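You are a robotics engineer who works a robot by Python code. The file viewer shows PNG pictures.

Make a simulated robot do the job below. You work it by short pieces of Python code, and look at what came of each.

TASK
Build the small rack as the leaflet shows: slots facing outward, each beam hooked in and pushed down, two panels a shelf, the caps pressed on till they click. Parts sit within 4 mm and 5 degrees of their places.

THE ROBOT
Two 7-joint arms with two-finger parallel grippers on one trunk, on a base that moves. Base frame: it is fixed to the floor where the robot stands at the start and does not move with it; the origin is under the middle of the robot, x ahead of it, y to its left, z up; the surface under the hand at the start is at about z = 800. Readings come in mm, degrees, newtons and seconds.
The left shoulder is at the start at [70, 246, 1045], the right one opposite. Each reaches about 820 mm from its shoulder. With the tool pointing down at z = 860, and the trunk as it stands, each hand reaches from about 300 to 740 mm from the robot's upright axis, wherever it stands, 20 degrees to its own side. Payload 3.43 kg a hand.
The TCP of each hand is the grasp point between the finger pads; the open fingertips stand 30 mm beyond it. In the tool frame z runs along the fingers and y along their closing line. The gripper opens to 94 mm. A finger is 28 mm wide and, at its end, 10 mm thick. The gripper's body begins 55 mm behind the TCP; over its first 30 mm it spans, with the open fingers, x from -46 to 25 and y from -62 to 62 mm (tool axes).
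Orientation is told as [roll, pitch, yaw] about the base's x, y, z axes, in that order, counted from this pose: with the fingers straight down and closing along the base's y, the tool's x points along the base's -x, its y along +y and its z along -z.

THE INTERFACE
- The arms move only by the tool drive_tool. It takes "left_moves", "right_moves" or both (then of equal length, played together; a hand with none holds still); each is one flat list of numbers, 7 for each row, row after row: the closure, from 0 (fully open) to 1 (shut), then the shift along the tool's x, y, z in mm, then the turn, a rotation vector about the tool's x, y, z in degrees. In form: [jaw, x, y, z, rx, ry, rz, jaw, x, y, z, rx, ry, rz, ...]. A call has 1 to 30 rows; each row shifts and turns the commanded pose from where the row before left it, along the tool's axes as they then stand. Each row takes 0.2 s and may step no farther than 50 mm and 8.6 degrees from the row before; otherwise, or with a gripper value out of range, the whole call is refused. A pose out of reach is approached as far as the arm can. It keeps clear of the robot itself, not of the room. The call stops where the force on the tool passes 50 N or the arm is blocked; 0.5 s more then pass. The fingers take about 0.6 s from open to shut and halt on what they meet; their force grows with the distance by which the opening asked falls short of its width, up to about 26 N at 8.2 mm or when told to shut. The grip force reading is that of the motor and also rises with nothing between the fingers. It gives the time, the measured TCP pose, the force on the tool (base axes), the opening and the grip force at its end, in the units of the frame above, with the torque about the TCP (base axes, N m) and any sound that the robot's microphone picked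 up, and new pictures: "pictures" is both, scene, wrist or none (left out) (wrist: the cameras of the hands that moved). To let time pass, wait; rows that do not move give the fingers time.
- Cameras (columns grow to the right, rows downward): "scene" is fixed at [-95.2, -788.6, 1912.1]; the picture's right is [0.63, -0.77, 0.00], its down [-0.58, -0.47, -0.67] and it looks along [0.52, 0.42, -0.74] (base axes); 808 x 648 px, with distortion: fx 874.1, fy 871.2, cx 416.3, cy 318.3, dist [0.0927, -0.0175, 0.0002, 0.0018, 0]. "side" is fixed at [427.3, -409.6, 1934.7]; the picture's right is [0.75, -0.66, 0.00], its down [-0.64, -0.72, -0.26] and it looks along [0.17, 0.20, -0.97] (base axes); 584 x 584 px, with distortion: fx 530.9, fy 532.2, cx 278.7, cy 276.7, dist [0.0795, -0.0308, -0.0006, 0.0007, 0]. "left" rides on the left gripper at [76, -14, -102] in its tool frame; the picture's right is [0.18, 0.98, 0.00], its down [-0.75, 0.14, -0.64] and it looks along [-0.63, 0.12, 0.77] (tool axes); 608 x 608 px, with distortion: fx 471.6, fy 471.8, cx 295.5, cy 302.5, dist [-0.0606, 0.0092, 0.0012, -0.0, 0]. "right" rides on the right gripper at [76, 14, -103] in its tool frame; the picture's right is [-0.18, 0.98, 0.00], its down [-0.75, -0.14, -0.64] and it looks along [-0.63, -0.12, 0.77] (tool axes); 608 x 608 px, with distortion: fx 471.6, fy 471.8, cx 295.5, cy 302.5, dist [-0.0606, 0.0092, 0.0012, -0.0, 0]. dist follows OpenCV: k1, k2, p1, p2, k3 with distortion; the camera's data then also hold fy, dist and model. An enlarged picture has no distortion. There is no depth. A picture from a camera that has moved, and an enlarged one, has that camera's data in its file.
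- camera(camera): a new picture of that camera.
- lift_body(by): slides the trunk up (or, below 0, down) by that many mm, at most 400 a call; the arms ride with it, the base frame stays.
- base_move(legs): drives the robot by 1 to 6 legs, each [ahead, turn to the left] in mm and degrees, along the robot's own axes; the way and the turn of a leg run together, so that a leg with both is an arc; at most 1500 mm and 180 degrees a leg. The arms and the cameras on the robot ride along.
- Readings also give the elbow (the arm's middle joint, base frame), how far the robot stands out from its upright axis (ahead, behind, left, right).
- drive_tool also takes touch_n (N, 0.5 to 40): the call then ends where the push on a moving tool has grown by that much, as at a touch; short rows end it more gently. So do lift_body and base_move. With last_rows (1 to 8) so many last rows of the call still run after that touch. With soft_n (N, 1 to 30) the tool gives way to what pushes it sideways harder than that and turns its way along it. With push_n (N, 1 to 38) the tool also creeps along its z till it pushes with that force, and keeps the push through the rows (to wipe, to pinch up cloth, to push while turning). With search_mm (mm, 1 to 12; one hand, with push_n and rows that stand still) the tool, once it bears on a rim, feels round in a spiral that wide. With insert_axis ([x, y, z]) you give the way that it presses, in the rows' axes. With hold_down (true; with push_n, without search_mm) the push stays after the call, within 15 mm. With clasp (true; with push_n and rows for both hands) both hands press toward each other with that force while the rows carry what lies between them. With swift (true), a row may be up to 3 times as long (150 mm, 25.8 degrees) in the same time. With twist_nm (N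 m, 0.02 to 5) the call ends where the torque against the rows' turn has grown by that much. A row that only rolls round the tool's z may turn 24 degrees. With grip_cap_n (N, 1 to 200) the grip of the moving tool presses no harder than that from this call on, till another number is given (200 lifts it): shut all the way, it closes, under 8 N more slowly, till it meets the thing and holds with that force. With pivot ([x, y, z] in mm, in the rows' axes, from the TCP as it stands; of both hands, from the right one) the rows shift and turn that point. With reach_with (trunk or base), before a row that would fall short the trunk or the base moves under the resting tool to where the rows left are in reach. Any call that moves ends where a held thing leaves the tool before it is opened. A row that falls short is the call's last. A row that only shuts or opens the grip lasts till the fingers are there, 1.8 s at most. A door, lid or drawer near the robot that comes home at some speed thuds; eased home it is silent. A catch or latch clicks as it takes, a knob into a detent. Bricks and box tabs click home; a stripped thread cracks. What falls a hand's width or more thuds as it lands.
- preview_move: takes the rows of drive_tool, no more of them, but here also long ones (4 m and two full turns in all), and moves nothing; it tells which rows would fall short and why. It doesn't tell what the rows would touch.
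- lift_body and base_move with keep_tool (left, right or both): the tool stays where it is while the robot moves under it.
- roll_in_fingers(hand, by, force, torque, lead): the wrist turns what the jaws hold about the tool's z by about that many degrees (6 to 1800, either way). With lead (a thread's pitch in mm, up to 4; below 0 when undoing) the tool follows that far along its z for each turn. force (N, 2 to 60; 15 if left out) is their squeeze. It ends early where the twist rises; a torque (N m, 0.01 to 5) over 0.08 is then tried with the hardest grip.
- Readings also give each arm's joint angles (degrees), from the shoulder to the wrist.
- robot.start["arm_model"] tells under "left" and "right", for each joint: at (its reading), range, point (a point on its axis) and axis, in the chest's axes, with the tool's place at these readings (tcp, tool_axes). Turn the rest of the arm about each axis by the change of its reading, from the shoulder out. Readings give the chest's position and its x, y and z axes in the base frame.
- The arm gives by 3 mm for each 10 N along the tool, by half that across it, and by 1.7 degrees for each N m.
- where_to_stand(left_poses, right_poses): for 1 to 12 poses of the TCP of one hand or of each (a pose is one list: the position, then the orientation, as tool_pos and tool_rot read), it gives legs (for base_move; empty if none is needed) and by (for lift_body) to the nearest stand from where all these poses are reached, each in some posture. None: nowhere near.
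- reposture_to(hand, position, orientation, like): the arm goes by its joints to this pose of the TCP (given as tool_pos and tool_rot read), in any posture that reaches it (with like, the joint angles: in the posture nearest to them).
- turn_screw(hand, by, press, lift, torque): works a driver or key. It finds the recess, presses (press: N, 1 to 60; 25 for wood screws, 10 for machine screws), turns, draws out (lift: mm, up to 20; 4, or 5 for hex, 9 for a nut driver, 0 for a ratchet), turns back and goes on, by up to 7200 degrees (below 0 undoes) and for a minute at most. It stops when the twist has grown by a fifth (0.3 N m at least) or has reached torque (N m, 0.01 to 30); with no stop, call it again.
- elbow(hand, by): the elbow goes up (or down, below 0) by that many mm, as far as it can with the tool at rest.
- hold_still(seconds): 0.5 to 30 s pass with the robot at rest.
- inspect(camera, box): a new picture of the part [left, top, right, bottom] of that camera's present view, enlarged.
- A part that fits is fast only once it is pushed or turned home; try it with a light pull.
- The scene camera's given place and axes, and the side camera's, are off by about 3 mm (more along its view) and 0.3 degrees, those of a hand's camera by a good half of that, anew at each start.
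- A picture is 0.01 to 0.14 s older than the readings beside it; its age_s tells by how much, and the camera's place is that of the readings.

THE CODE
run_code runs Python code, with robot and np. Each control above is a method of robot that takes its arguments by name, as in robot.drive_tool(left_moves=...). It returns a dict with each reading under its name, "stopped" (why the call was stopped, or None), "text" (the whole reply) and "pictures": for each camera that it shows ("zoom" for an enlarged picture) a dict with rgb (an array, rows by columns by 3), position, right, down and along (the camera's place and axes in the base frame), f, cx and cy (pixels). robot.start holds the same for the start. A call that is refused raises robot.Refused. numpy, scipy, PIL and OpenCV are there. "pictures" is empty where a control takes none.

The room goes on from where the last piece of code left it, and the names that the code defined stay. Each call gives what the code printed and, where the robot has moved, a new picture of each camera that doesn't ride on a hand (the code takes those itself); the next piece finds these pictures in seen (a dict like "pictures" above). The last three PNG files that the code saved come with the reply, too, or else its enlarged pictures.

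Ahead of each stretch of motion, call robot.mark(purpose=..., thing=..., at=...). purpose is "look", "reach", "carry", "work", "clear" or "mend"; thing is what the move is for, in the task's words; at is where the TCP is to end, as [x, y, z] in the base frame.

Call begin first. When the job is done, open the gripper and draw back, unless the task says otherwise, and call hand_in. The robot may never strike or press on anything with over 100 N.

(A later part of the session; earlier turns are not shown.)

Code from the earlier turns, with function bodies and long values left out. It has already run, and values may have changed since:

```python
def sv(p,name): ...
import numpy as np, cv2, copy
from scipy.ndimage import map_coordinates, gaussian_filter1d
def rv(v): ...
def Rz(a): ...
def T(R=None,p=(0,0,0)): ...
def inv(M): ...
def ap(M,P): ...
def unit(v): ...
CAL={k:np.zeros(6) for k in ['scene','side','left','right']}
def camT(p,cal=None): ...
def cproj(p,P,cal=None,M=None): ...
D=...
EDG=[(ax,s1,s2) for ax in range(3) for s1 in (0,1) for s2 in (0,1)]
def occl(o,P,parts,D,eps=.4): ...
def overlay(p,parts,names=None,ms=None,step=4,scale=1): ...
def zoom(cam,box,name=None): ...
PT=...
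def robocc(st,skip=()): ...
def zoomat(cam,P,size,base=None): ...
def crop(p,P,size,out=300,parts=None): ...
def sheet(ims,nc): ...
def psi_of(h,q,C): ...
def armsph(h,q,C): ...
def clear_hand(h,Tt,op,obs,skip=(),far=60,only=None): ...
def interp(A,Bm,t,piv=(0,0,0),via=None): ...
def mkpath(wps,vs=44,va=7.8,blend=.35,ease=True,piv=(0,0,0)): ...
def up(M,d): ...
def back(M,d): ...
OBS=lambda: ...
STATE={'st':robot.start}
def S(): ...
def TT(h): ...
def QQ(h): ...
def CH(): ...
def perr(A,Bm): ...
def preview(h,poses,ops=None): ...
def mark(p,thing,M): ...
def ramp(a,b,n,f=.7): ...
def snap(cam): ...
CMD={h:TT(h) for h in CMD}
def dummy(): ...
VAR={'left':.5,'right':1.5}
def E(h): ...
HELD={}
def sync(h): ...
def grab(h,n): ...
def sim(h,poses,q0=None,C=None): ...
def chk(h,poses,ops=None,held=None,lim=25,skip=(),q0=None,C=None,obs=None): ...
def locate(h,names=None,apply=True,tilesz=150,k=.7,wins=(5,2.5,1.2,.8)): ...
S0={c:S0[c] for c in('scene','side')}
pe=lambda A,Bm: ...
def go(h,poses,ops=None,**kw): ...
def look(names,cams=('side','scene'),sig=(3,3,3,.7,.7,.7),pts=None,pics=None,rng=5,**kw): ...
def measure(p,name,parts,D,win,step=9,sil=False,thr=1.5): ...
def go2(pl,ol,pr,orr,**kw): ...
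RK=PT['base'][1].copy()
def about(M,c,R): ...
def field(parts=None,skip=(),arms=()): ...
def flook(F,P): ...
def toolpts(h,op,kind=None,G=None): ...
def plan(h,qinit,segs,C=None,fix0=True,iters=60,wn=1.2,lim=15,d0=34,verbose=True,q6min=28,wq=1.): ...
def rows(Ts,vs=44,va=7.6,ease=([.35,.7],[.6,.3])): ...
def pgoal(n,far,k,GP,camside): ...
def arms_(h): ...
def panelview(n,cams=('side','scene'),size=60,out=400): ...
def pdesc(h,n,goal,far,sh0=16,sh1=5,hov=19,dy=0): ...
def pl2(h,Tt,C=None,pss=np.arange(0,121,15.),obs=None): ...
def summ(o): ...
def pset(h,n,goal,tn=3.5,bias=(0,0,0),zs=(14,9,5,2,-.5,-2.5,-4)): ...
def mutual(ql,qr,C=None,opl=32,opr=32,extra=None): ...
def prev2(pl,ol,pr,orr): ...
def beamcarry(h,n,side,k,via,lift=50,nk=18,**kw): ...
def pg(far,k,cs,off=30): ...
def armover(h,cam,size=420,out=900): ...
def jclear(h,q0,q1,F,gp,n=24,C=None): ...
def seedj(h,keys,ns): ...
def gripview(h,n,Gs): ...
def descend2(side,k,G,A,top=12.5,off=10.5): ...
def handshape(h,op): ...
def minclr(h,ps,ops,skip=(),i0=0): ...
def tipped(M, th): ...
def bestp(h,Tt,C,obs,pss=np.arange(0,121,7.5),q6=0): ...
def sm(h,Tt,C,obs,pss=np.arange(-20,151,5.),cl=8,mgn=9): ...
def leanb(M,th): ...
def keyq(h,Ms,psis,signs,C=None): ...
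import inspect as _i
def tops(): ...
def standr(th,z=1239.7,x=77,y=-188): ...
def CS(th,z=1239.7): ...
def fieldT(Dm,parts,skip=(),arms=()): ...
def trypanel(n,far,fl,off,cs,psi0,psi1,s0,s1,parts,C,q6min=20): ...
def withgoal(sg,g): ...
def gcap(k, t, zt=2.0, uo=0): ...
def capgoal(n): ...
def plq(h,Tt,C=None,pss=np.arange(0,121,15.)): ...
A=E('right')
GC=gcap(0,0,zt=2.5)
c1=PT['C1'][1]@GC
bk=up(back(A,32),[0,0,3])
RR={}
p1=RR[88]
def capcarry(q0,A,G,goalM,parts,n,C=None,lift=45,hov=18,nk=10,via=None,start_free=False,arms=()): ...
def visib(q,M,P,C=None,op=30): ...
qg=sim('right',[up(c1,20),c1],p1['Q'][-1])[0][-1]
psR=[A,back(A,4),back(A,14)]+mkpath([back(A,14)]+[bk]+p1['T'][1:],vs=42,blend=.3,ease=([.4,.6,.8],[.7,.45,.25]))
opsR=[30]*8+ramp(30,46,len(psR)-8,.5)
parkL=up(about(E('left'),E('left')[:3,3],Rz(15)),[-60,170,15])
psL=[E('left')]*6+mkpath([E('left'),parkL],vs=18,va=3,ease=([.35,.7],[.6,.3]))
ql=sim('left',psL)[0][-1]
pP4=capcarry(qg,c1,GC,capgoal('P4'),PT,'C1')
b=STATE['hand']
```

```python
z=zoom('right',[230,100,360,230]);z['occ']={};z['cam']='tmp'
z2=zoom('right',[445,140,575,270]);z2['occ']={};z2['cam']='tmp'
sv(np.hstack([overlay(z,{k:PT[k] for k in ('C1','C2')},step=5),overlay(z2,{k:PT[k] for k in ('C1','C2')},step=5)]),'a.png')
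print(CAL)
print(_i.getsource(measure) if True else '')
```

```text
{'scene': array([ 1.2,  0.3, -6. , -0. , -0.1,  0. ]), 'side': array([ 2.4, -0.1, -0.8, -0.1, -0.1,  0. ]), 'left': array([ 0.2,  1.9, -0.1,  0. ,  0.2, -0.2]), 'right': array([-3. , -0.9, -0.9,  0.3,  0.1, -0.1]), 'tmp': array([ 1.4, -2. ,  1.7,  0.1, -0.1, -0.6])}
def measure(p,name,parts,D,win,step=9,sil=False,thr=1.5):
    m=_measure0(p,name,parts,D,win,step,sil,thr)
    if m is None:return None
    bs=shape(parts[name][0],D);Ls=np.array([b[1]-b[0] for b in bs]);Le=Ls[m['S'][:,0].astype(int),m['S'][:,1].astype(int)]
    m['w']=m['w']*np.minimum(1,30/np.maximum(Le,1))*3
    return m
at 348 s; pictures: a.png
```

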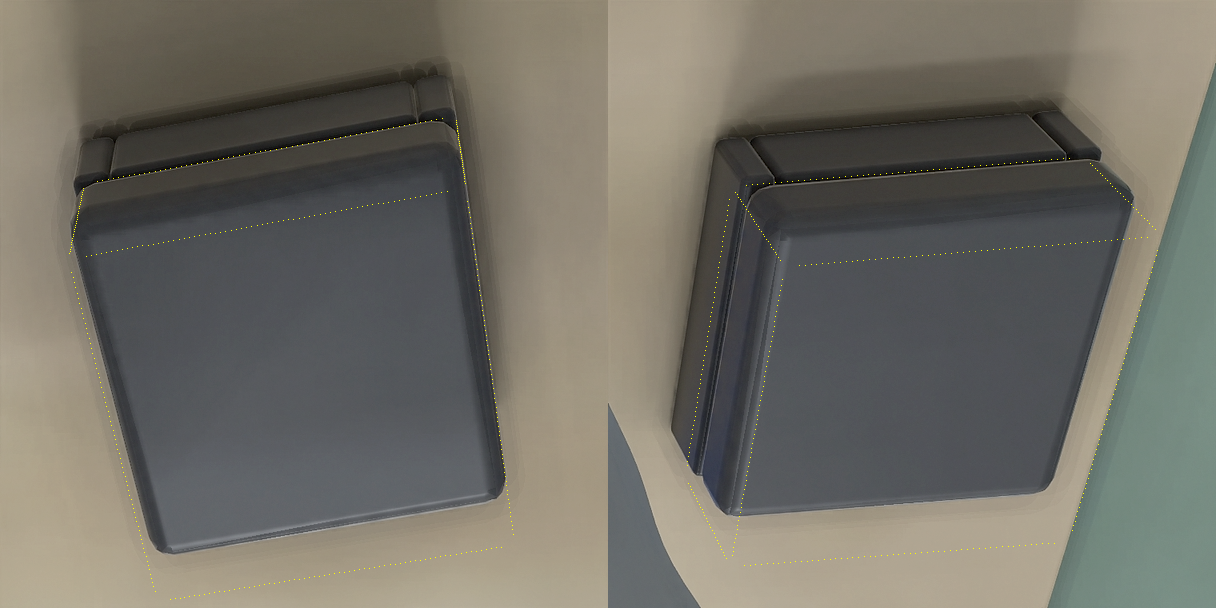

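```python
RC=dict(rt=1.7,rw=.8,rp=.7,w=15.,h=15.,ht=10.,t=2.6)
def rcap():
    w=RC['w'];t=RC['t'];z=RC['ht']
    return [(np.array(a,float),np.array(b,float),r) for a,b,r in [([-w,-w,z],[w,w,RC['h']],RC['rt']),([-w,-w,0],[w,w,z],RC['rw'])]]
def rpost(Lv=60):
    w=12.;t=2.4;r=RC['rp']   # frame: centre of the top, web on +y
    return [(np.array(a,float),np.array(b,float),r) for a,b in [([-w,-w,-Lv],[-w+t,w,0]),([w-t,-w,-Lv],[w,w,0]),([-w+t,w-t,-Lv],[w-t,w,0])]]
def rsil(loc,M,o):
    P=ap(M,loc[:,:3]);e=loc[:,3:6]@M[:3,:3].T;out=loc[:,6:9]@M[:3,:3].T;v=P-o;n=np.cross(v,e);n/=np.linalg.norm(n,axis=1)[:,None];n*=np.sign((n*out).sum(1))[:,None]
    return P+n*loc[:,9:10],e,n
def rsamp(p,name,objs,extra,Cm,step=.8,outer=False):
    bs,M=objs[name];o=Cm[:3,3];ol=ap(inv(M),o);L=[]
    for bi,(lo,hi,r) in enumerate(bs):
        for ax,s1,s2 in EDG:
            a1,a2=(ax+1)%3,(ax+2)%3;f1=ol[a1]>hi[a1] if s1 else ol[a1]<lo[a1];f2=ol[a2]>hi[a2] if s2 else ol[a2]<lo[a2]
            if f1==f2:continue
            for t in np.arange(lo[ax]+r+.8,hi[ax]-r-.79,step):
                q=np.zeros(3);q[ax]=t;q[a1]=hi[a1]-r if s1 else lo[a1]+r;q[a2]=hi[a2]-r if s2 else lo[a2]+r;e=np.eye(3)[ax];ou=np.zeros(3);ou[a1]=2*s1-1;ou[a2]=2*s2-1;L.append([*q,*e,*ou,r,bi])
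    if not L:return None
    L=np.array(L);P,e,n=rsil(L,M,o);uv=cproj(p,P,M=Cm);h,w=p['rgb'].shape[:2];m=(uv[:,0]>8)&(uv[:,0]<w-9)&(uv[:,1]>8)&(uv[:,1]<h-9)&((P-o)@Cm[:3,2]>20)
    L,P,e,n=L[m],P[m],e[m],n[m]
    if not len(L):return None
    def asparts(keys):return {k:((lambda D,b=objs[k][0]:[(lo+r*.3,hi-r*.3,'box') for lo,hi,r in b]),objs[k][1]) for k in keys}
    al=asparts(objs);al.update(extra);Po=P+n*.7;m=~occl(o,Po,al,D,.2)
    # drop edges that have the same object right behind them
    v=Po-o;v/=np.linalg.norm(v,axis=1)[:,None];m&=~occl(o,Po+v*(40 if outer else 5),asparts([name]),D,.2)
    return L[m] if m.any() else None
def rmeas(p,L,M,Cm,win,pol=0,thr=1.0):
    o=Cm[:3,3];P,e,n=rsil(L,M,o);uv=cproj(p,P,M=Cm);tg=cproj(p,P+e*.5,M=Cm)-uv;ln=np.linalg.norm(tg,axis=1);sc=p['f']/((P-o)@Cm[:3,2]);tg/=ln[:,None]
    nr=np.stack([-tg[:,1],tg[:,0]],1);nr*=np.sign(((cproj(p,P+n*.5,M=Cm)-uv)*nr).sum(1))[:,None]
    if 'g32' not in p:p['g32']=np.sqrt(p['rgb'].astype(np.float32)/255)*255
    wp=np.maximum(win*sc,2.);W=int(min(110,np.ceil(wp.max())+4));ks=np.arange(-W,W+.01,.5);ts=np.arange(-3,3.1,1.5)
    X=(uv[:,None,None,:]+nr[:,None,None,:]*ks[None,:,None,None]+tg[:,None,None,:]*ts[None,None,:,None]).astype(np.float32).reshape(len(uv),-1,2)
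    pr=cv2.remap(p['g32'],X[...,0],X[...,1],cv2.INTER_LINEAR,borderMode=cv2.BORDER_REPLICATE).reshape(len(uv),len(ks),len(ts),3).mean(2)
    dg=gaussian_filter1d(pr,2.2,axis=1,order=1)*2;G=np.sqrt((dg**2).mean(2))
    if pol:G=G*(np.sign(dg.mean(2))==pol)
    pk=np.zeros_like(G,bool);pk[:,1:-1]=(G[:,1:-1]>=G[:,2:])&(G[:,1:-1]>G[:,:-2]);s=G*pk*np.exp(-.5*(ks[None]/wp[:,None]*1.1)**2)*(np.abs(ks[None])<=wp[:,None])
    j=np.clip(s.argmax(1),1,len(ks)-2);i=np.arange(len(j));ok=(s[i,j]>0)&(G[i,j]>thr)&(ln>.12*sc);den=G[i,j-1]-2*G[i,j]+G[i,j+1];k=ks[j]+.5*np.clip(.5*(G[i,j-1]-G[i,j+1])/np.where(np.abs(den)<1e-6,1,den),-1,1)
    return dict(L=L[ok],uv=(uv+nr*k[:,None])[ok],n=nr[ok],sc=sc[ok],w=np.minimum(1,G[i,j]/4)[ok]*np.minimum(1,ln/sc*2.5)[ok])
def rfit(pics,objs,free,camfree={},wins=(3,1.5,.8,.5),extra=None,pol={},sig=.6,names=None,outer=()):
    names=names or list(objs);M0={n:objs[n][1] for n in objs};idx=[('o',n,i,s) for n in free for i,s in enumerate(free[n]) if s>0]+[('c',c,i,s) for c in camfree for i,s in enumerate(camfree[c]) if s>0]
    x=np.zeros(len(idx));sg=np.array([k[3] for k in idx]);C0=[p.get('Cm',None) if p.get('Cm',None) is not None else camT(p) for p in pics]
    def un(x):
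        d={}
        for v,(t,n,i,s) in zip(x,idx):d.setdefault((t,n),np.zeros(6))[i]=v
        ob={n:(objs[n][0],T(rv(d[('o',n)][3:])@M0[n][:3,:3],M0[n][:3,3]+d[('o',n)][:3]) if ('o',n) in d else M0[n]) for n in objs}
        Cs=[T(rv(d[('c',p['cam'])][3:])@C[:3,:3],C[:3,3]+d[('c',p['cam'])][:3]) if ('c',p['cam']) in d else C for p,C in zip(pics,C0)]
        return ob,Cs,d
    for win in wins:
        ob,Cs,_=un(x);ms=[]
        for k,p in enumerate(pics):
            for n in names:
                ex=dict(p.get('occ',{}));ex.update(extra or {});L=rsamp(p,n,ob,ex,Cs[k],outer=n in outer)
                if L is None:continue
                m=rmeas(p,L,ob[n][1],Cs[k],win,pol.get(n,0))
                if len(m['L']):m.update(k=k,name=n);ms.append(m)
        def res(x):
            ob,Cs,_=un(x);return [((cproj(pics[m['k']],rsil(m['L'],ob[m['name']][1],Cs[m['k']][:3,3])[0],M=Cs[m['k']])-m['uv'])*m['n']).sum(1)/m['sc'] for m in ms]
        W=np.concatenate([m['w'] for m in ms])
        J=None
        for it in range(5):
            r=np.concatenate(res(x))
            if J is None:J=np.stack([(np.concatenate(res(x+np.eye(len(x))[j]*1e-3))-r)/1e-3 for j in range(len(x))],1)
            w=W/(1+(r/(win*.35))**2)/sig**2;A=J.T@(J*w[:,None])+np.diag(1/sg**2);x=x-np.linalg.solve(A,J.T@(w*r)+x/sg**2)
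    ob,Cs,d=un(x);rr=res(x)
    for m,r in zip(ms,rr):m['r']=r
    return dict(ob=ob,Cs=Cs,d=d,ms=ms,cov=np.linalg.inv(A),idx=idx,pics=pics,st=' '.join('%s/%s:%d/%.2f'%(m['name'],pics[m['k']]['cam'],len(m['r']),np.median(np.abs(m['r']))) for m in ms))
def rshow(f,k,P=None,size=60,out=600):
    p=f['pics'][k];C=f['Cs'][k];im=(255*(p['rgb']/255.)**.65).astype(np.uint8);h,w=im.shape[:2]
    if P is None:M=np.array([[out/w,0,0],[0,out/w,0.]])
    else:
        u,v=cproj(p,P,M=C)[0];s=out/(size*p['f']/((np.array(P)-C[:3,3])@C[:3,2]));M=np.array([[s,0,out/2-u*s],[0,s,out/2-v*s]])
    im=cv2.warpAffine(im,M,(out,out),flags=cv2.INTER_CUBIC)
    for m in f['ms']:
        if m['k']!=k:continue
        for u in cproj(p,rsil(m['L'],f['ob'][m['name']][1],C[:3,3])[0],M=C)@M[:,:2].T+M[:,2]:cv2.circle(im,(int(round(u[0])),int(round(u[1]))),1,(255,255,0) if m['name'][0]=='C' else (255,0,0),-1)
    return im
def handcam(h,p,Tt):
    # camera pose of picture p if the tool stands at Tt
    q=dict(p);q['cam']=h;return Tt@inv(TT(h))@camT(q)
def caploc(names,h='right',apply=.8,wins=(7,4,2,1,.6)):
    b=snap(h);ps=[]
    for n in names:
        q=dict(b);Cm=handcam(h,b,CMD[h]);u,v=cproj(b,ap(PT[n][1],[0,0,8]),M=Cm)[0];s=62*b['f']/((PT[n][1][:3,3]-Cm[:3,3])@Cm[:3,2]);s=max(s,102)
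        x0=np.clip(u-s/2,0,608-s);y0=np.clip(v-s/2,0,608-s);p=zoom(h,[x0,y0,x0+s,y0+s]);p['Cm']=handcam(h,p,CMD[h]);p['occ']={'hand':((lambda D,op=S()[h+'_opening']:handshape(h,op)),CMD[h])};ps.append(p)
    f=rfit(ps,{n:(rcap(),PT[n][1]) for n in names},{n:[.4,.4,.1,0,0,1.] for n in names},{h:[5,5,3,.3,.3,.3]},wins=wins,pol={n:1 for n in names},outer=names)
    Tm=f['Cs'][0]@inv(ps[0]['Cm'])@CMD[h];print(f['st'],'seen-tracked',*[np.array2string(v,precision=2) for v in perr(Tm,CMD[h])],'seen-read',np.round(Tm[:3,3]-TT(h)[:3,3],2),{n:np.array2string(f['d'][('o',n)],precision=2) for n in names})
    sv(np.hstack([rshow(f,k) for k in range(len(ps))]),'a.png');dummy()
    if apply:
        CMD[h]=interp(CMD[h],Tm,apply);VAR[h]=.3
        for n in names:PT[n]=('cap',f['ob'][n][1])
    return f
f=caploc(['C1','C2'],apply=0)
```

```text
C1/right:181/0.07 C2/right:105/0.05 seen-tracked [-1.63 -0.99  1.11] [-0.41  0.16 -0.43] seen-read [-2.5 -3.6 -0.5] {'C1': '[-0.68 -0.34  0.03  0.    0.   -0.21]', 'C2': '[ 0.69  0.35 -0.03  0.    0.   -0.23]'}
at 348 s; pictures: a.png, z.png
```

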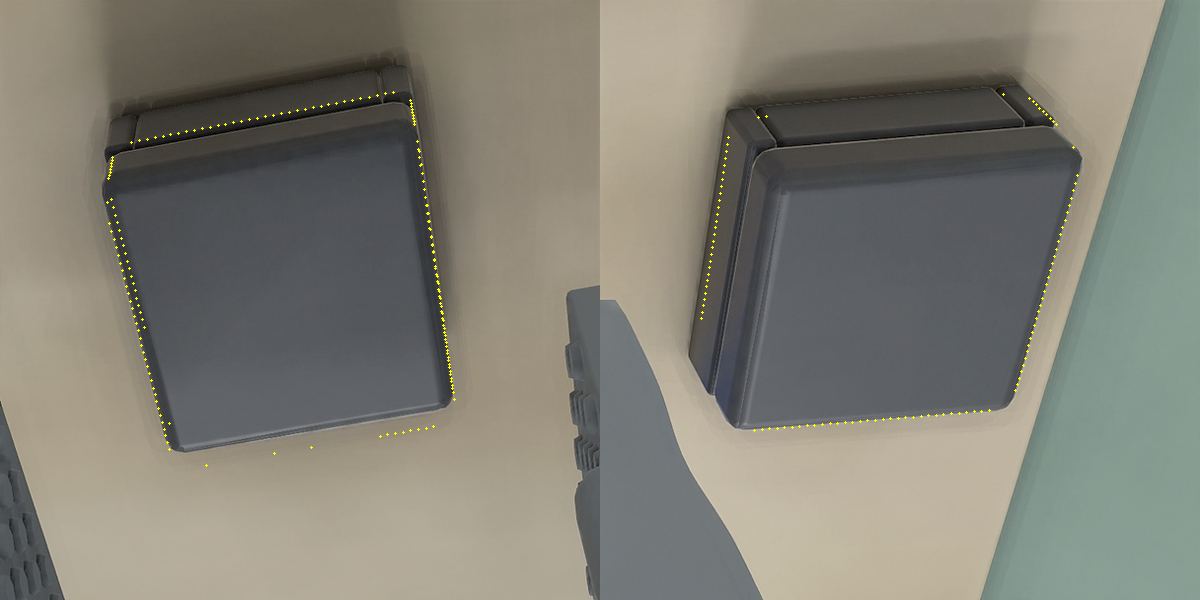

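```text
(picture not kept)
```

```python
RC['ww']=15.
def rcap(top=False):
    w=RC['w'];ww=RC['ww'];z=RC['ht']
    return [(np.array(a,float),np.array(b,float),r) for a,b,r in [([-w,-w,z],[w,w,RC['h']],RC['rt']),([-ww,-ww,0],[ww,ww,z],RC['rw'])]]
def rscore(f,s=.15): return sum((m['w']*np.exp(-.5*(m['r']/s)**2)).sum() for m in f['ms'])
ps_=f['pics'];names=['C1','C2'];fs=[]
for dx in (0,-2,-4,-6):
    pp=[dict(p,Cm=up(p['Cm'],[dx,-1,0])) for p in ps_]
    g=rfit(pp,{n:(rcap(),PT[n][1]) for n in names},{n:[.4,.4,.1,0,0,1.] for n in names},{'right':[5,5,3,.3,.3,.3]},wins=(2,1.2,.8,.6),pol={n:1 for n in names},outer=names)
    Tm=g['Cs'][0]@inv(ps_[0]['Cm'])@CMD['right'];print(dx,round(rscore(g),1),g['st'],np.round(Tm[:3,3]-TT('right')[:3,3],2));fs.append(g)
g=max(fs,key=rscore);sv(np.hstack([rshow(g,k) for k in range(2)]),'a.png')
RC0=dict(RC);pp=[dict(p,Cm=C_) for p,C_ in zip(ps_,g['Cs'])];o_=[]
for h_ in (15,16,17):
  for ww in (15,15.3,15.6):
    for rt in (1.3,2.):
      RC.update(h=h_,ww=ww,rt=rt,ht=h_-5)
      k=rfit(pp,{n:(rcap(),g['ob'][n][1]) for n in names},{n:[.4,.4,.1,0,0,1.] for n in names},{'right':[5,5,3,.3,.3,.3]},wins=(.8,.6),pol={n:1 for n in names},outer=names)
      Tm=k['Cs'][0]@inv(ps_[0]['Cm'])@CMD['right'];o_.append((round(rscore(k,.1),1),h_,ww,rt,np.round(Tm[:3,3]-TT('right')[:3,3],2)))
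RC.update(RC0)
for x in sorted(o_,key=lambda x:-x[0])[:8]:print(x)
```

```text
0 187.7 C1/right:183/0.05 C2/right:97/0.06 [-1.9 -3.6 -1.8]
-2 195.6 C1/right:170/0.02 C2/right:128/0.10 [-2.1 -3.4 -1.4]
-4 190.3 C1/right:218/0.07 C2/right:103/0.08 [-7.2 -4.3 -5.1]
-6 202.5 C1/right:218/0.08 C2/right:132/0.16 [-7.  -4.7 -3.8]
(np.float64(246.3), 17, 15, 1.3, array([-6.9, -4.6, -3. ]))
(np.float64(224.6), 15, 15, 2.0, array([-7.5, -4.8, -4.8]))
(np.float64(220.9), 17, 15, 2.0, array([-7.2, -4.8, -3.8]))
(np.float64(214.0), 15, 15.6, 2.0, array([-6. , -4.3, -2.1]))
(np.float64(206.4), 17, 15.3, 1.3, array([-6. , -4.4, -1.4]))
(np.float64(205.5), 17, 15.6, 1.3, array([-5.3, -4.1, -0.3]))
(np.float64(202.7), 15, 15.3, 2.0, array([-6.7, -4.6, -3.3]))
(np.float64(199.1), 16, 15, 1.3, array([-7.4, -4.9, -4.6]))
at 348 s; pictures: a.png
```

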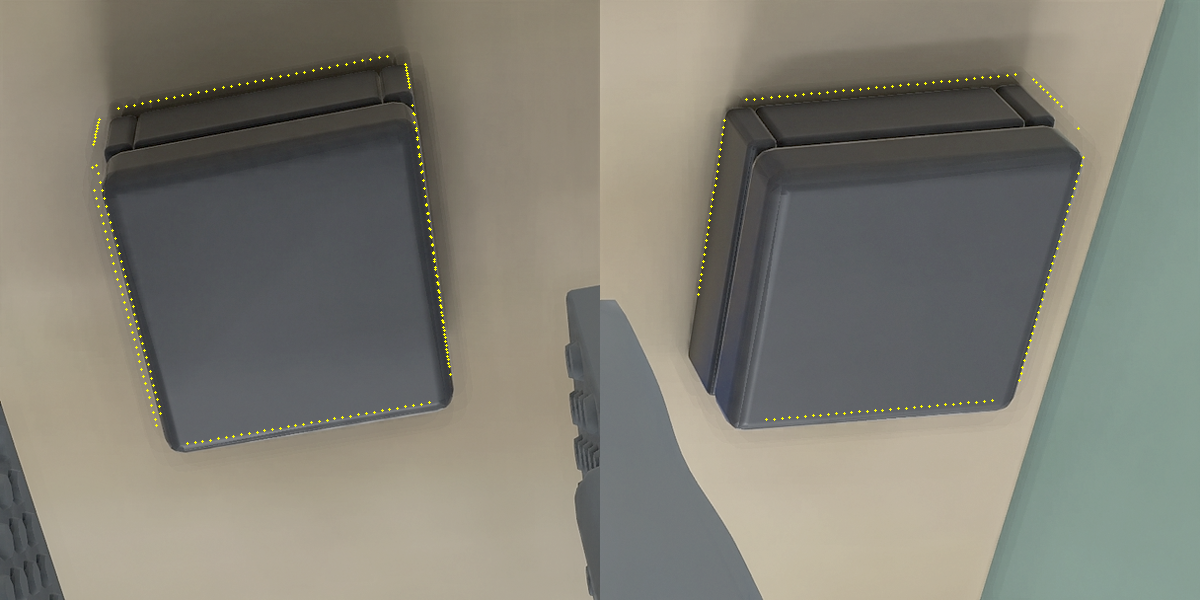

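```python
p=pp[0];ob_={'C1':(rcap(),g['ob']['C1'][1])};L=rsamp(p,'C1',ob_,{},p['Cm'],outer=True);m=rmeas(p,L,ob_['C1'][1],p['Cm'],2.5,1)
im=(255*(p['rgb']/255.)**.65).astype(np.uint8).copy()
for u,n_ in zip(m['uv'],m['n']):
    cv2.line(im,tuple(np.round(u).astype(int).tolist()),tuple(np.round(u+n_*8).astype(int).tolist()),(255,0,0),1)
sv(cv2.resize(im,None,fx=1.6,fy=1.6),'a.png');print(p['f'],p.get('off'),m['sc'][:3],len(L),len(m['L']))
print(np.round(p['rgb'][430:470,320].mean(1)))
```

```text
1771.0 None [10.2 10.2 10.3] 218 218
[ 76.  55.  51.  49.  61.  48. 111. 101.  92.  92.  92.  96.  96.  94.
  95.  94.  95.  95.  96.  98.  97.  96.  98. 102. 100. 100. 102. 105.
 104. 105. 105. 105. 105. 107. 107. 106. 108. 108. 109. 110.]
at 348 s; pictures: a.png
```

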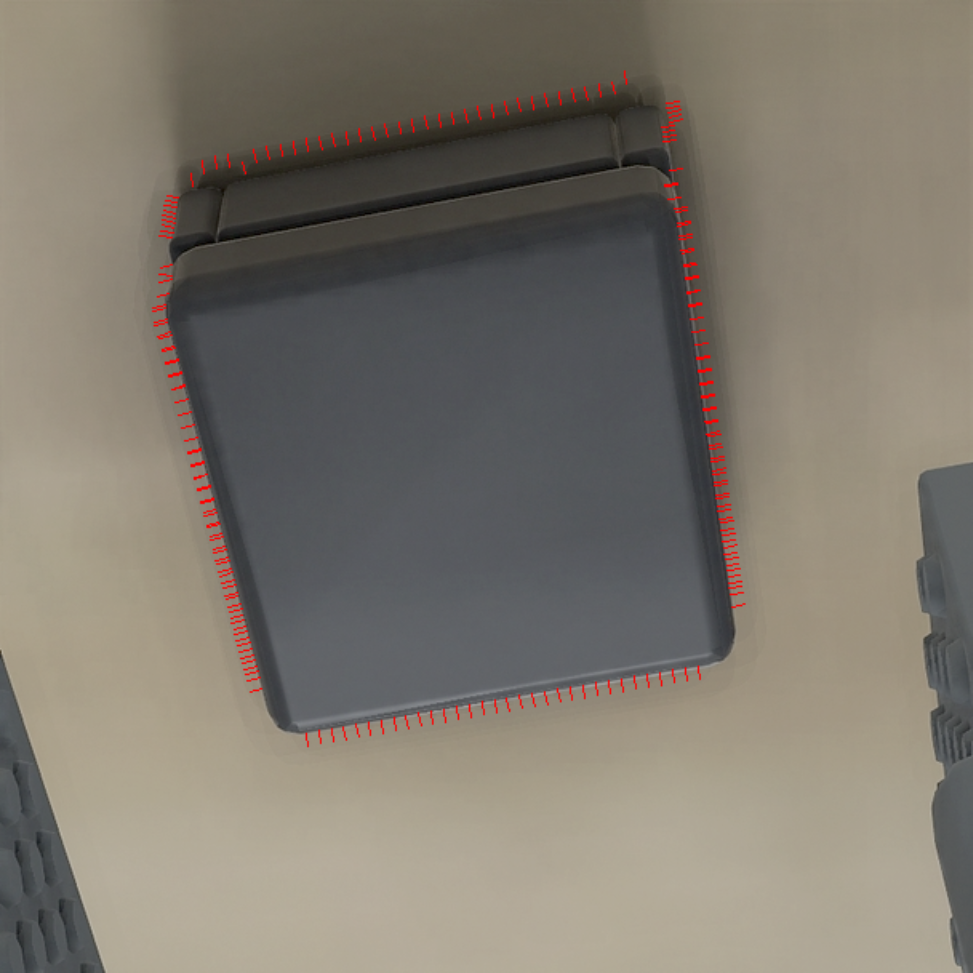

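```python
_rs0=rsamp if '_rs0' not in globals() else _rs0
def rsamp(p,name,objs,extra,Cm,step=.8,outer=False):
    L=_rs0(p,name,objs,extra,Cm,step,outer)
    if L is not None and name[0]=='C' and objs[name][1][2,3]<D['ZT']+3:
        L=L[~((L[:,2]<1.0)&(L[:,5]==0))]
        if not len(L):return None
    return L
for rt in (1.3,1.7,2.2):
  for w_ in (14.75,15,15.25):
    RC.update(rt=rt,w=w_,ww=w_)
    k=rfit(pp,{n:(rcap(),PT[n][1]) for n in names},{n:[.4,.4,.1,0,0,1.] for n in names},{'right':[5,5,5,.3,.3,.3]},wins=(4,3,2,1.2,.8),pol={n:1 for n in names},outer=names)
    Tm=k['Cs'][0]@inv(ps_[0]['Cm'])@CMD['right'];print(rt,w_,round(rscore(k,.1),1),k['st'],np.round(Tm[:3,3]-TT('right')[:3,3],2),perr(Tm,TT('right'))[1],np.round(k['d'][('o','C1')],2))
RC.update(RC0)
k=rfit(pp,{n:(rcap(),PT[n][1]) for n in names},{n:[.4,.4,.1,0,0,1.] for n in names},{'right':[5,5,5,.3,.3,.3]},wins=(4,3,2,1.2,.8),pol={n:1 for n in names},outer=names)
sv(np.hstack([rshow(k,i) for i in range(2)]),'a.png')
```

```text
1.3 14.75 162.7 C1/right:184/0.06 C2/right:72/0.05 [-5.1 -3.6 -2.8] [-0.4  0.2  0.2] [-0.1 -0.7  0.   0.   0.   0.1]
1.3 15 192.3 C1/right:189/0.04 C2/right:75/0.02 [-4.2 -3.6 -0.8] [-0.2  0.1  0.1] [-0.  -0.3  0.   0.   0.   0.1]
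1.3 15.25 187.0 C1/right:191/0.04 C2/right:76/0.01 [-3.3 -3.5  1.2] [-0.1  0.1  0.1] [ 0.   0.1 -0.   0.   0.   0.1]
1.7 14.75 160.1 C1/right:179/0.06 C2/right:70/0.06 [-5.2 -3.7 -3.2] [-0.4  0.2  0.2] [-0.1 -0.7  0.   0.   0.   0. ]
1.7 15 187.7 C1/right:184/0.04 C2/right:72/0.03 [-4.3 -3.6 -1.2] [-0.2  0.1  0.1] [-0.1 -0.3  0.   0.   0.   0.1]
1.7 15.25 181.2 C1/right:186/0.04 C2/right:74/0.02 [-3.4 -3.5  0.8] [-0.1  0.1  0.1] [ 0.   0.1 -0.   0.   0.   0.1]
2.2 14.75 153.5 C1/right:174/0.06 C2/right:67/0.06 [-5.2 -3.7 -3.6] [-0.5  0.2  0.2] [-0.1 -0.7  0.   0.   0.   0. ]
2.2 15 182.2 C1/right:179/0.05 C2/right:70/0.03 [-4.3 -3.6 -1.6] [-0.3  0.1  0.1] [-0.1 -0.3  0.   0.   0.   0.1]
2.2 15.25 173.6 C1/right:181/0.04 C2/right:72/0.02 [-3.5 -3.5  0.2] [-0.1  0.1  0.1] [ 0.   0.  -0.   0.   0.   0.1]
at 348 s; pictures: a.png
```

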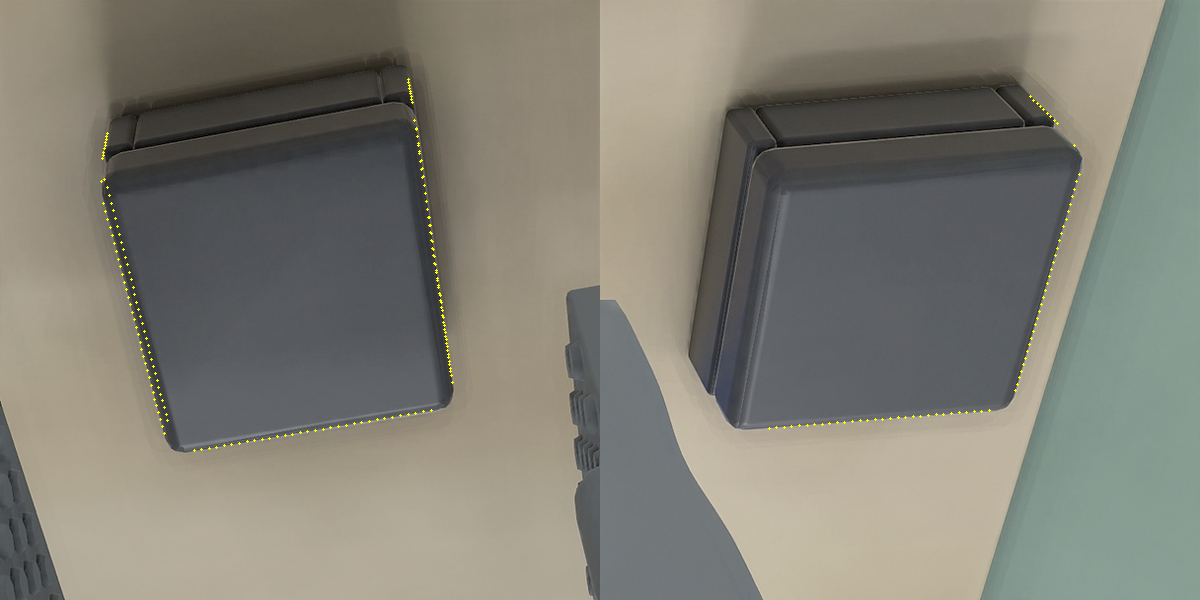

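```python
RC.update(rt=1.3,w=15.1,ww=15.1)
f=caploc(['C1','C2'],apply=1.,wins=(6,4,3,2,1.2,.8))
GC=gcap(0,0,zt=3);c1=PT['C1'][1]@GC;print(pe(E('right'),c1))
ps=mkpath([E('right'),up(c1,17),c1],vs=15,blend=.3,ease=([.6],[.6,.3]))
mark('reach','cap for the near left post',c1)
r=go('right',ps,ramp(46,40,len(ps),1))
f=caploc(['C1'],apply=0,wins=(4,3,2,1.2,.8));sv(snap('right'),'b.png')
```

```text
C1/right:189/0.04 C2/right:76/0.02 seen-tracked [-2.86 -1.25  1.83] [-0.22  0.1  -0.05] seen-read [-3.8 -3.9  0.2] {'C1': '[-0.1  -0.18  0.01  0.    0.    0.13]', 'C2': '[ 0.11  0.19 -0.01  0.    0.   -0.03]'}
[-4.9  -4.1  40.83] [ 0.01  0.18 -0.08]
t 349.2 right stop: None pos [ 512.4 -492.2  843.5] F [ 0.1 -0.4  0.1] M [ 0.04 -0.04 -0.02] op 40.6 grip 0.1 q [128. 116.  23. 120.  34.  86.  11.] psi 93
   err [ 2.7  3.5 -1.6] [-0.31  0.08 -0.6 ]
C1/right:157/0.04 seen-tracked [ 0.44 -0.24 -2.92] [-0.01 -0.04 -0.04] seen-read [-2.2 -3.7 -1.3] {'C1': '[-0.    0.    0.    0.    0.    0.51]'}
at 349 s; pictures: scene, side, a.png, z.png, b.png
```

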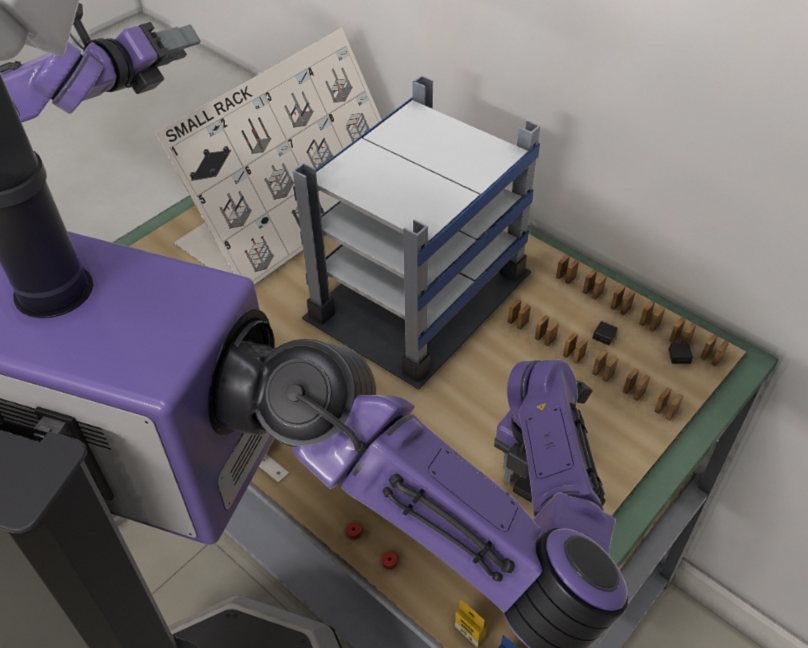

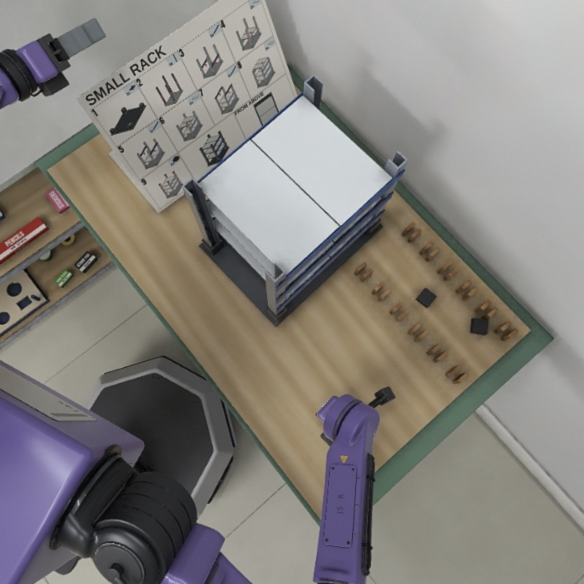

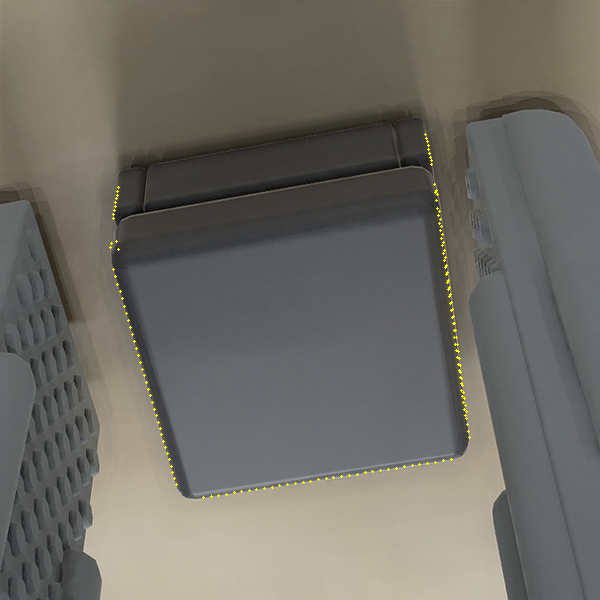

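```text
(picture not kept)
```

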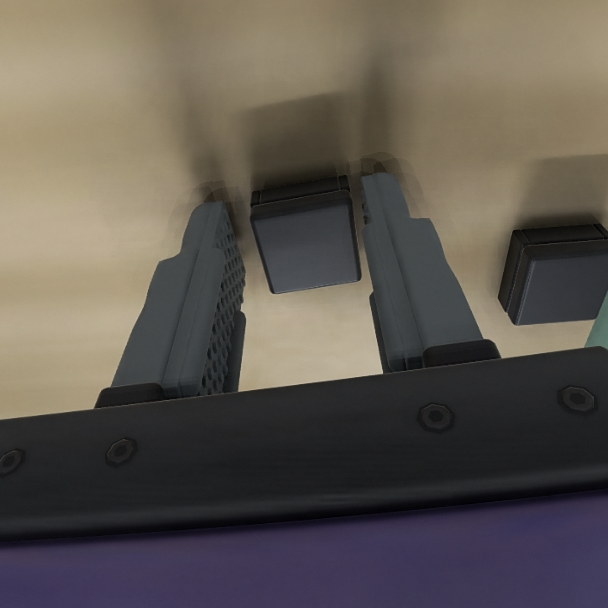

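```python
Tm=f['Cs'][0]@inv(f['pics'][0]['Cm'])@CMD['right'];CMD['right']=interp(CMD['right'],Tm,.7)
r=go('right',[up(c1,-1)]*2,[34,0])
grab('right','C1')
def postobj(n): 
    M=PT[n][1];return (rpost(),T(M[:3,:3],ap(M,[0,0,D['pL']])))
def fixedshots(P,size=60,cams=('side','scene')):
    o=[]
    for c in cams:
        p=zoomat(c,P,size);p['occ']=robocc(S());o.append(p)
    return o
def others(skip): return {k:v for k,v in PT.items() if k not in skip}
PTOP={}
ims=[]
for n in ('P4','P1','P2','P3'):
    ob_=postobj(n);ps_=fixedshots(ob_[1][:3,3]-[0,0,10])
    f=rfit(ps_,{n:ob_},{n:[2,2,1,.1,.1,2]},wins=(2,1.2,.8,.6),extra=others([n]),sig=.3)
    PTOP[n]=f['ob'][n][1];M=PTOP[n];print(n,f['st'],np.array2string(f['d'][('o',n)],precision=2),np.array2string(M[:3,3],precision=2),'yaw %.2f'%((np.degrees(np.arctan2(M[1,0],M[0,0]))+45)%90-45),np.round(np.sqrt(np.diag(f['cov'])),2))
    ims+=[rshow(f,k,M[:3,3]-[0,0,8],56,420) for k in range(2)]
sv(sheet(ims,4),'a.png');dummy()
```

```text
t 349.7 right stop: None pos [ 512.1 -491.2  845.5] F [-0.2 -0.5 -0.6] M [-0.04  0.01 -0.02] op 29.7 grip 26.1 q [128. 116.  23. 120.  34.  86.  10.] psi 93
   err [2.4 4.5 1.4] [-0.31  0.18 -0.1 ]
P4 P4/side:292/0.07 P4/scene:288/0.08 [ 0.37 -0.35  0.47  0.03  0.1   0.29] [ 565.73  -37.16 1127.97] yaw 3.69 [0.1 0.1 0.1 0.1 0.1 0.1]
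P1 P1/side:243/0.14 P1/scene:209/0.10 [-0.28  0.02  1.21 -0.13 -0.05  0.29] [ 572.31 -237.71 1128.87] yaw 2.57 [0.1 0.1 0.1 0.1 0.1 0.2]
P2 P2/side:265/0.09 P2/scene:149/0.09 [ 0.95  0.55 -0.57 -0.1  -0.04 -0.05] [ 853.43 -227.03 1126.89] yaw 2.34 [0.1 0.1 0.2 0.1 0.1 0.1]
P3 P3/side:228/0.06 P3/scene:221/0.04 [ 0.38 -0.17  0.35 -0.02  0.08  0.23] [ 845.77  -26.87 1127.66] yaw 3.86 [0.1 0.1 0.1 0.1 0.1 0.1]
at 350 s; pictures: scene, side, a.png, z.png
```

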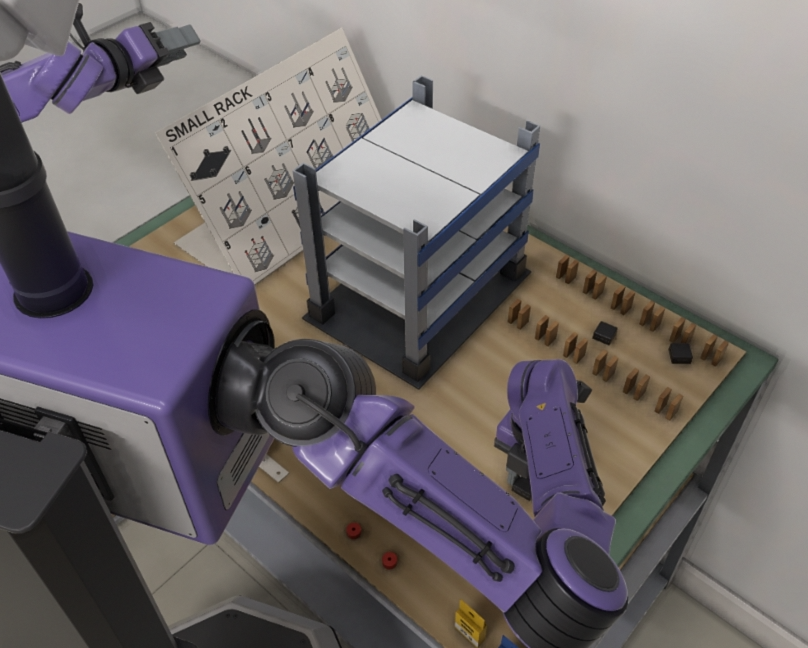

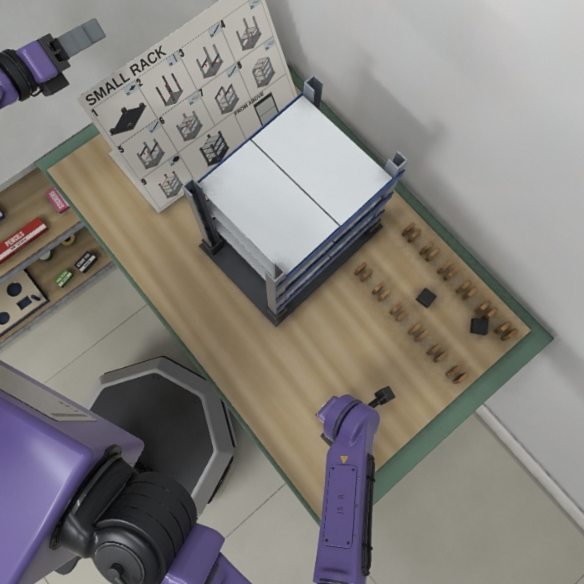

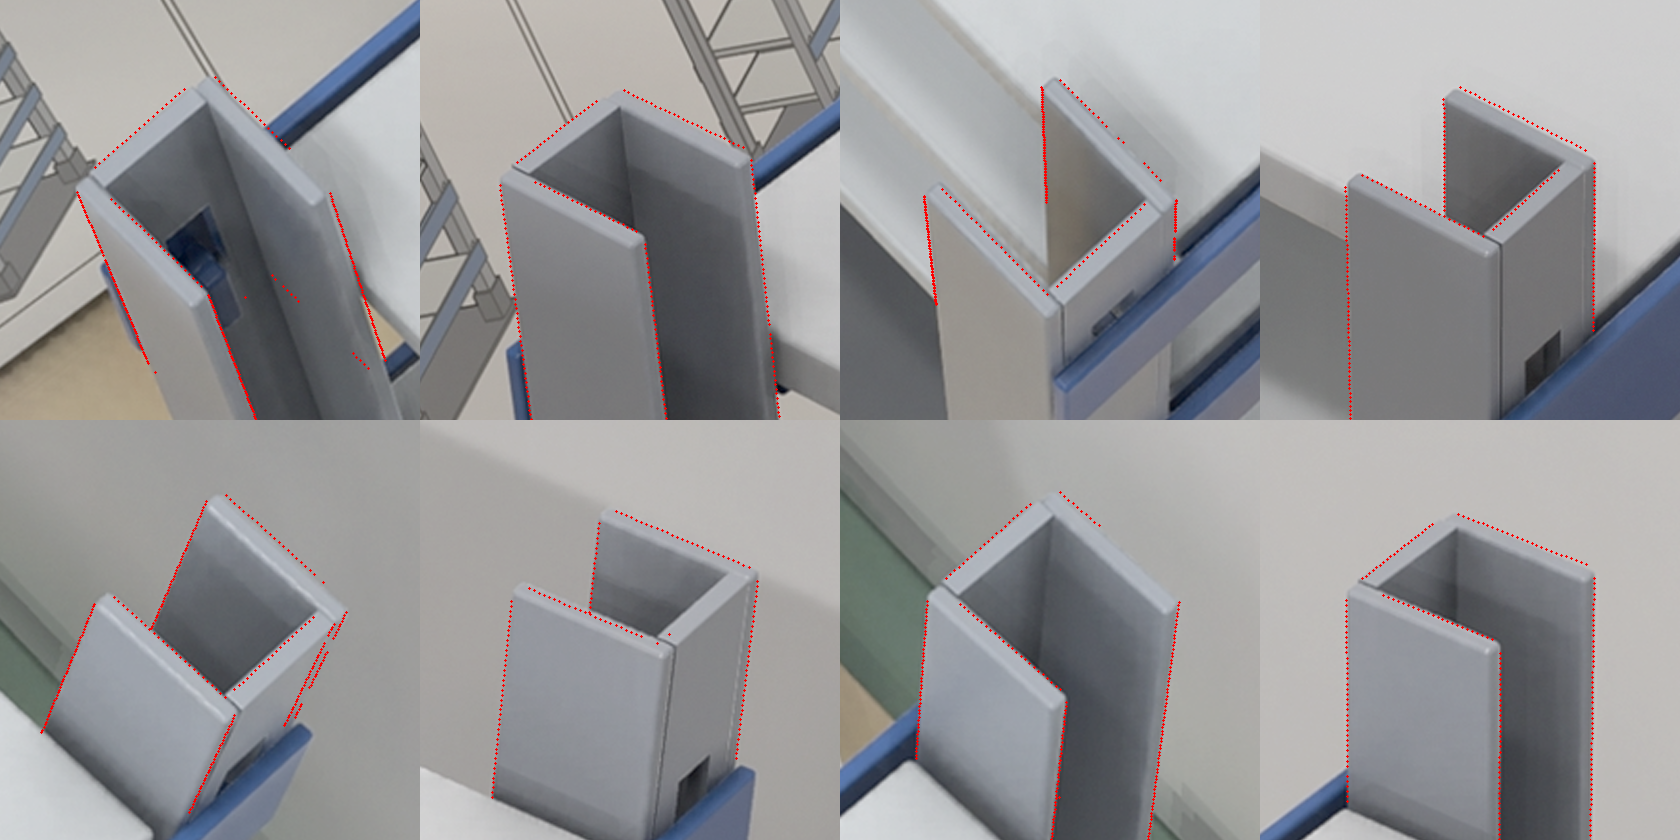

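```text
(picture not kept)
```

```python
def yawof(M): return (np.degrees(np.arctan2(M[1,0],M[0,0]))+45)%90-45
def capgoal(n): return T(Rz(yawof(PTOP[n])),PTOP[n][:3,3]-[0,0,10])
G=HELD['right'][1]
p=capcarry(QQ('right'),E('right'),G,capgoal('P4'),PT,'C1',hov=14,arms=arms_('left'));p['T'][0]=E('right');pshow(p,2)
ps=rows(p['T'],ease=([.2,.45,.75],[.7,.45,.22]));chk('right',ps,0,lim=30);preview('right',ps,0)
```

```text
plan cost 28 it 8 clr 21 arm 50 marg (14.8, 'q4@3') null 8 len 15.1 q [128. 116.  23. 120.  34.  86.  10.] [118.  18.  74.  84.  85. 105.  45.]
    psi [93, 97, 93, 81, 71, 66, 66]
[ 510. -496.  889.] [ 0.  0. -1.] [1.  0.1 0. ] [121. 118.  36. 126.  34.  94.   6.] [99. 50.]
[ 541. -448.  988.] [-0. -0. -1.] [ 1.   0.1 -0. ] [127. 106.  45. 129.  42. 110.   8.] [82. 50.]
[ 567. -371. 1096.] [-0. -0. -1.] [ 1.   0.1 -0. ] [136.  83.  50. 125.  60. 115.  18.] [72. 50.]
[ 577. -266. 1184.] [-0. -0. -1.] [ 1.   0.1 -0. ] [134.  58.  62. 113.  77. 113.  28.] [21. 50.]
[ 573. -135. 1215.] [-0. -0. -1.] [ 1.   0.1 -0. ] [127.  34.  71.  97.  84. 111.  37.] [62. 50.]
[ 566.  -37. 1202.] [ 0.  0. -1.] [1.  0.1 0. ] [121.  17.  74.  82.  85. 108.  42.] [51. 50.]
rows 19 margin (14.7, 'q4@4') maxstep 8 min|q6| 88
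  part-table 8.5@0; hand-table 10.5@0; part-P4 14.5@18; hand-P1 16.0@10; hand-P4 16.7@18; part-P1 21.6@10
  q first [125.4 117.3  26.7 121.9  33.9  87.6   8.6] last [119.3  17.5  72.4  83.9  86.1 103.6  45.1] psi [94, 96, 97, 93, 84, 76, 70, 66, 64, 64]
preview: every row is in reach
at 350 s; pictures: scene, side
```

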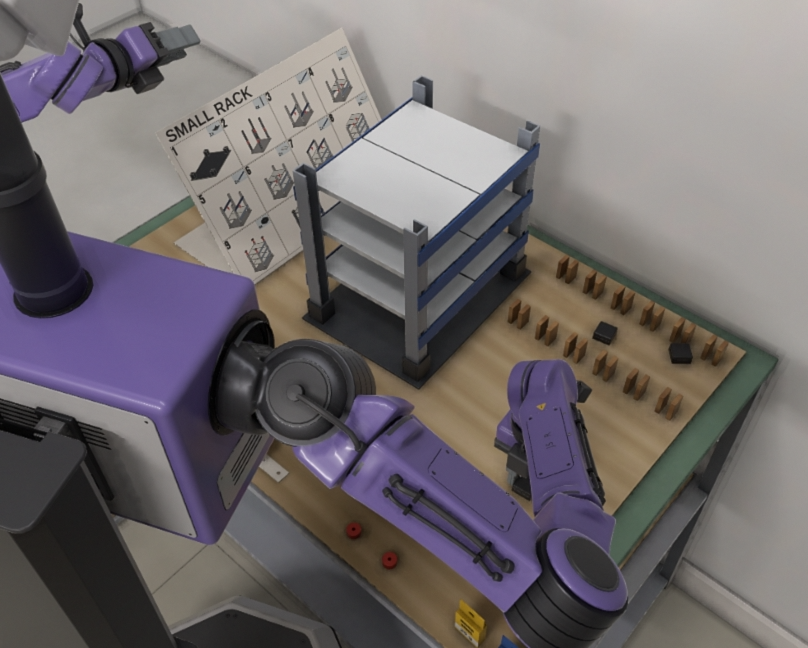

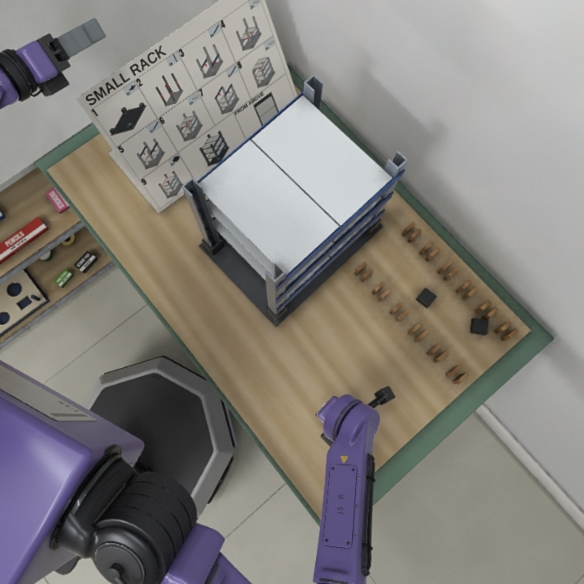

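```python
def capcarry(q0,A,G,goalM,parts,n,C=None,lift=45,hov=14,nk=14,via=None,start_free=False,arms=(),d0=55,**kw):
    C=CH() if C is None else C;F=field(parts,skip=[n],arms=arms);gp=toolpts('right',30,'cap',G);g=goalM@G
    sg=[dict(n=1,goal=up(A,lift),start=A,F=F,g=gp,free=False),dict(n=nk,goal=up(g,10+hov+28),F=F,g=gp,via=via or [T(interp(A,g,.4)[:3,:3],[A[0,3]*.7+g[0,3]*.3,A[1,3]*.75+g[1,3]*.25,1150]),up(interp(A,g,.75),[0,0,1215-interp(A,g,.75)[2,3]])]),dict(n=1,goal=up(g,10+hov),F=F,g=gp,free=False)]
    p=plan('right',seedc('right',q0,sg,C),sg,C,d0=d0,fix0=not start_free,**kw);print('    psi',[round(psi_of('right',q,C)) for q in p['Q'][::2]]);return p
p=capcarry(QQ('right'),E('right'),G,capgoal('P4'),PT,'C1',hov=14,arms=arms_('left'));p['T'][0]=E('right')
ps=rows(p['T'],ease=([.2,.45,.75],[.7,.45,.22]));chk('right',ps,0,lim=40);mc=minclr('right',ps[:-3],0,i0=3);print(mc)
if preview('right',ps,0) and mc[0]>25:
    mark('carry','cap for the near left post',capgoal('P4')@G)
    r=go('right',ps,0);sync('right')
    P=PTOP['P4'][:3,3]+[0,0,8];pf=fixedshots(P,70);b=snap('right')
    sv(np.hstack([crop(q_,P,90,608) for q_ in pf]+[b['rgb']]),'a.png')
```

```text
plan cost 20 it 9 clr 36 arm 50 marg (15.0, 'q4@3') null 6 len 15.5 q [128. 116.  23. 120.  34.  86.  10.] [117.  18.  75.  84.  83. 106.  45.]
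    psi [93, 97, 96, 90, 82, 74, 69, 66, 67]
rows 20 margin (14.9, 'q4@4') maxstep 8 min|q6| 88
  part-table 8.3@0; hand-table 10.3@0; part-P4 14.5@19; hand-P4 16.7@19; part-P1 38.3@11; hand-P1 39.0@10
  q first [125.4 117.3  26.7 121.8  33.9  87.5   8.6] last [118.3  17.8  73.6  83.9  84.6 104.6  45.1] psi [94, 96, 97, 94, 87, 80, 73, 68, 65, 65]
(30.0, 'P1', 10)
preview: every row is in reach
t 354.2 right stop: None pos [ 571.   -30.8 1174.4] F [0.  0.3 0.2] M [ 0.03  0.   -0.01] op 29.6 grip 26.3 q [119.  16.  72.  81.  86. 104.  44.] psi 64
   err [5.3 6.4 0.4] [-0.29 -0.12 -0.29]
at 354 s; pictures: scene, side, a.png
```

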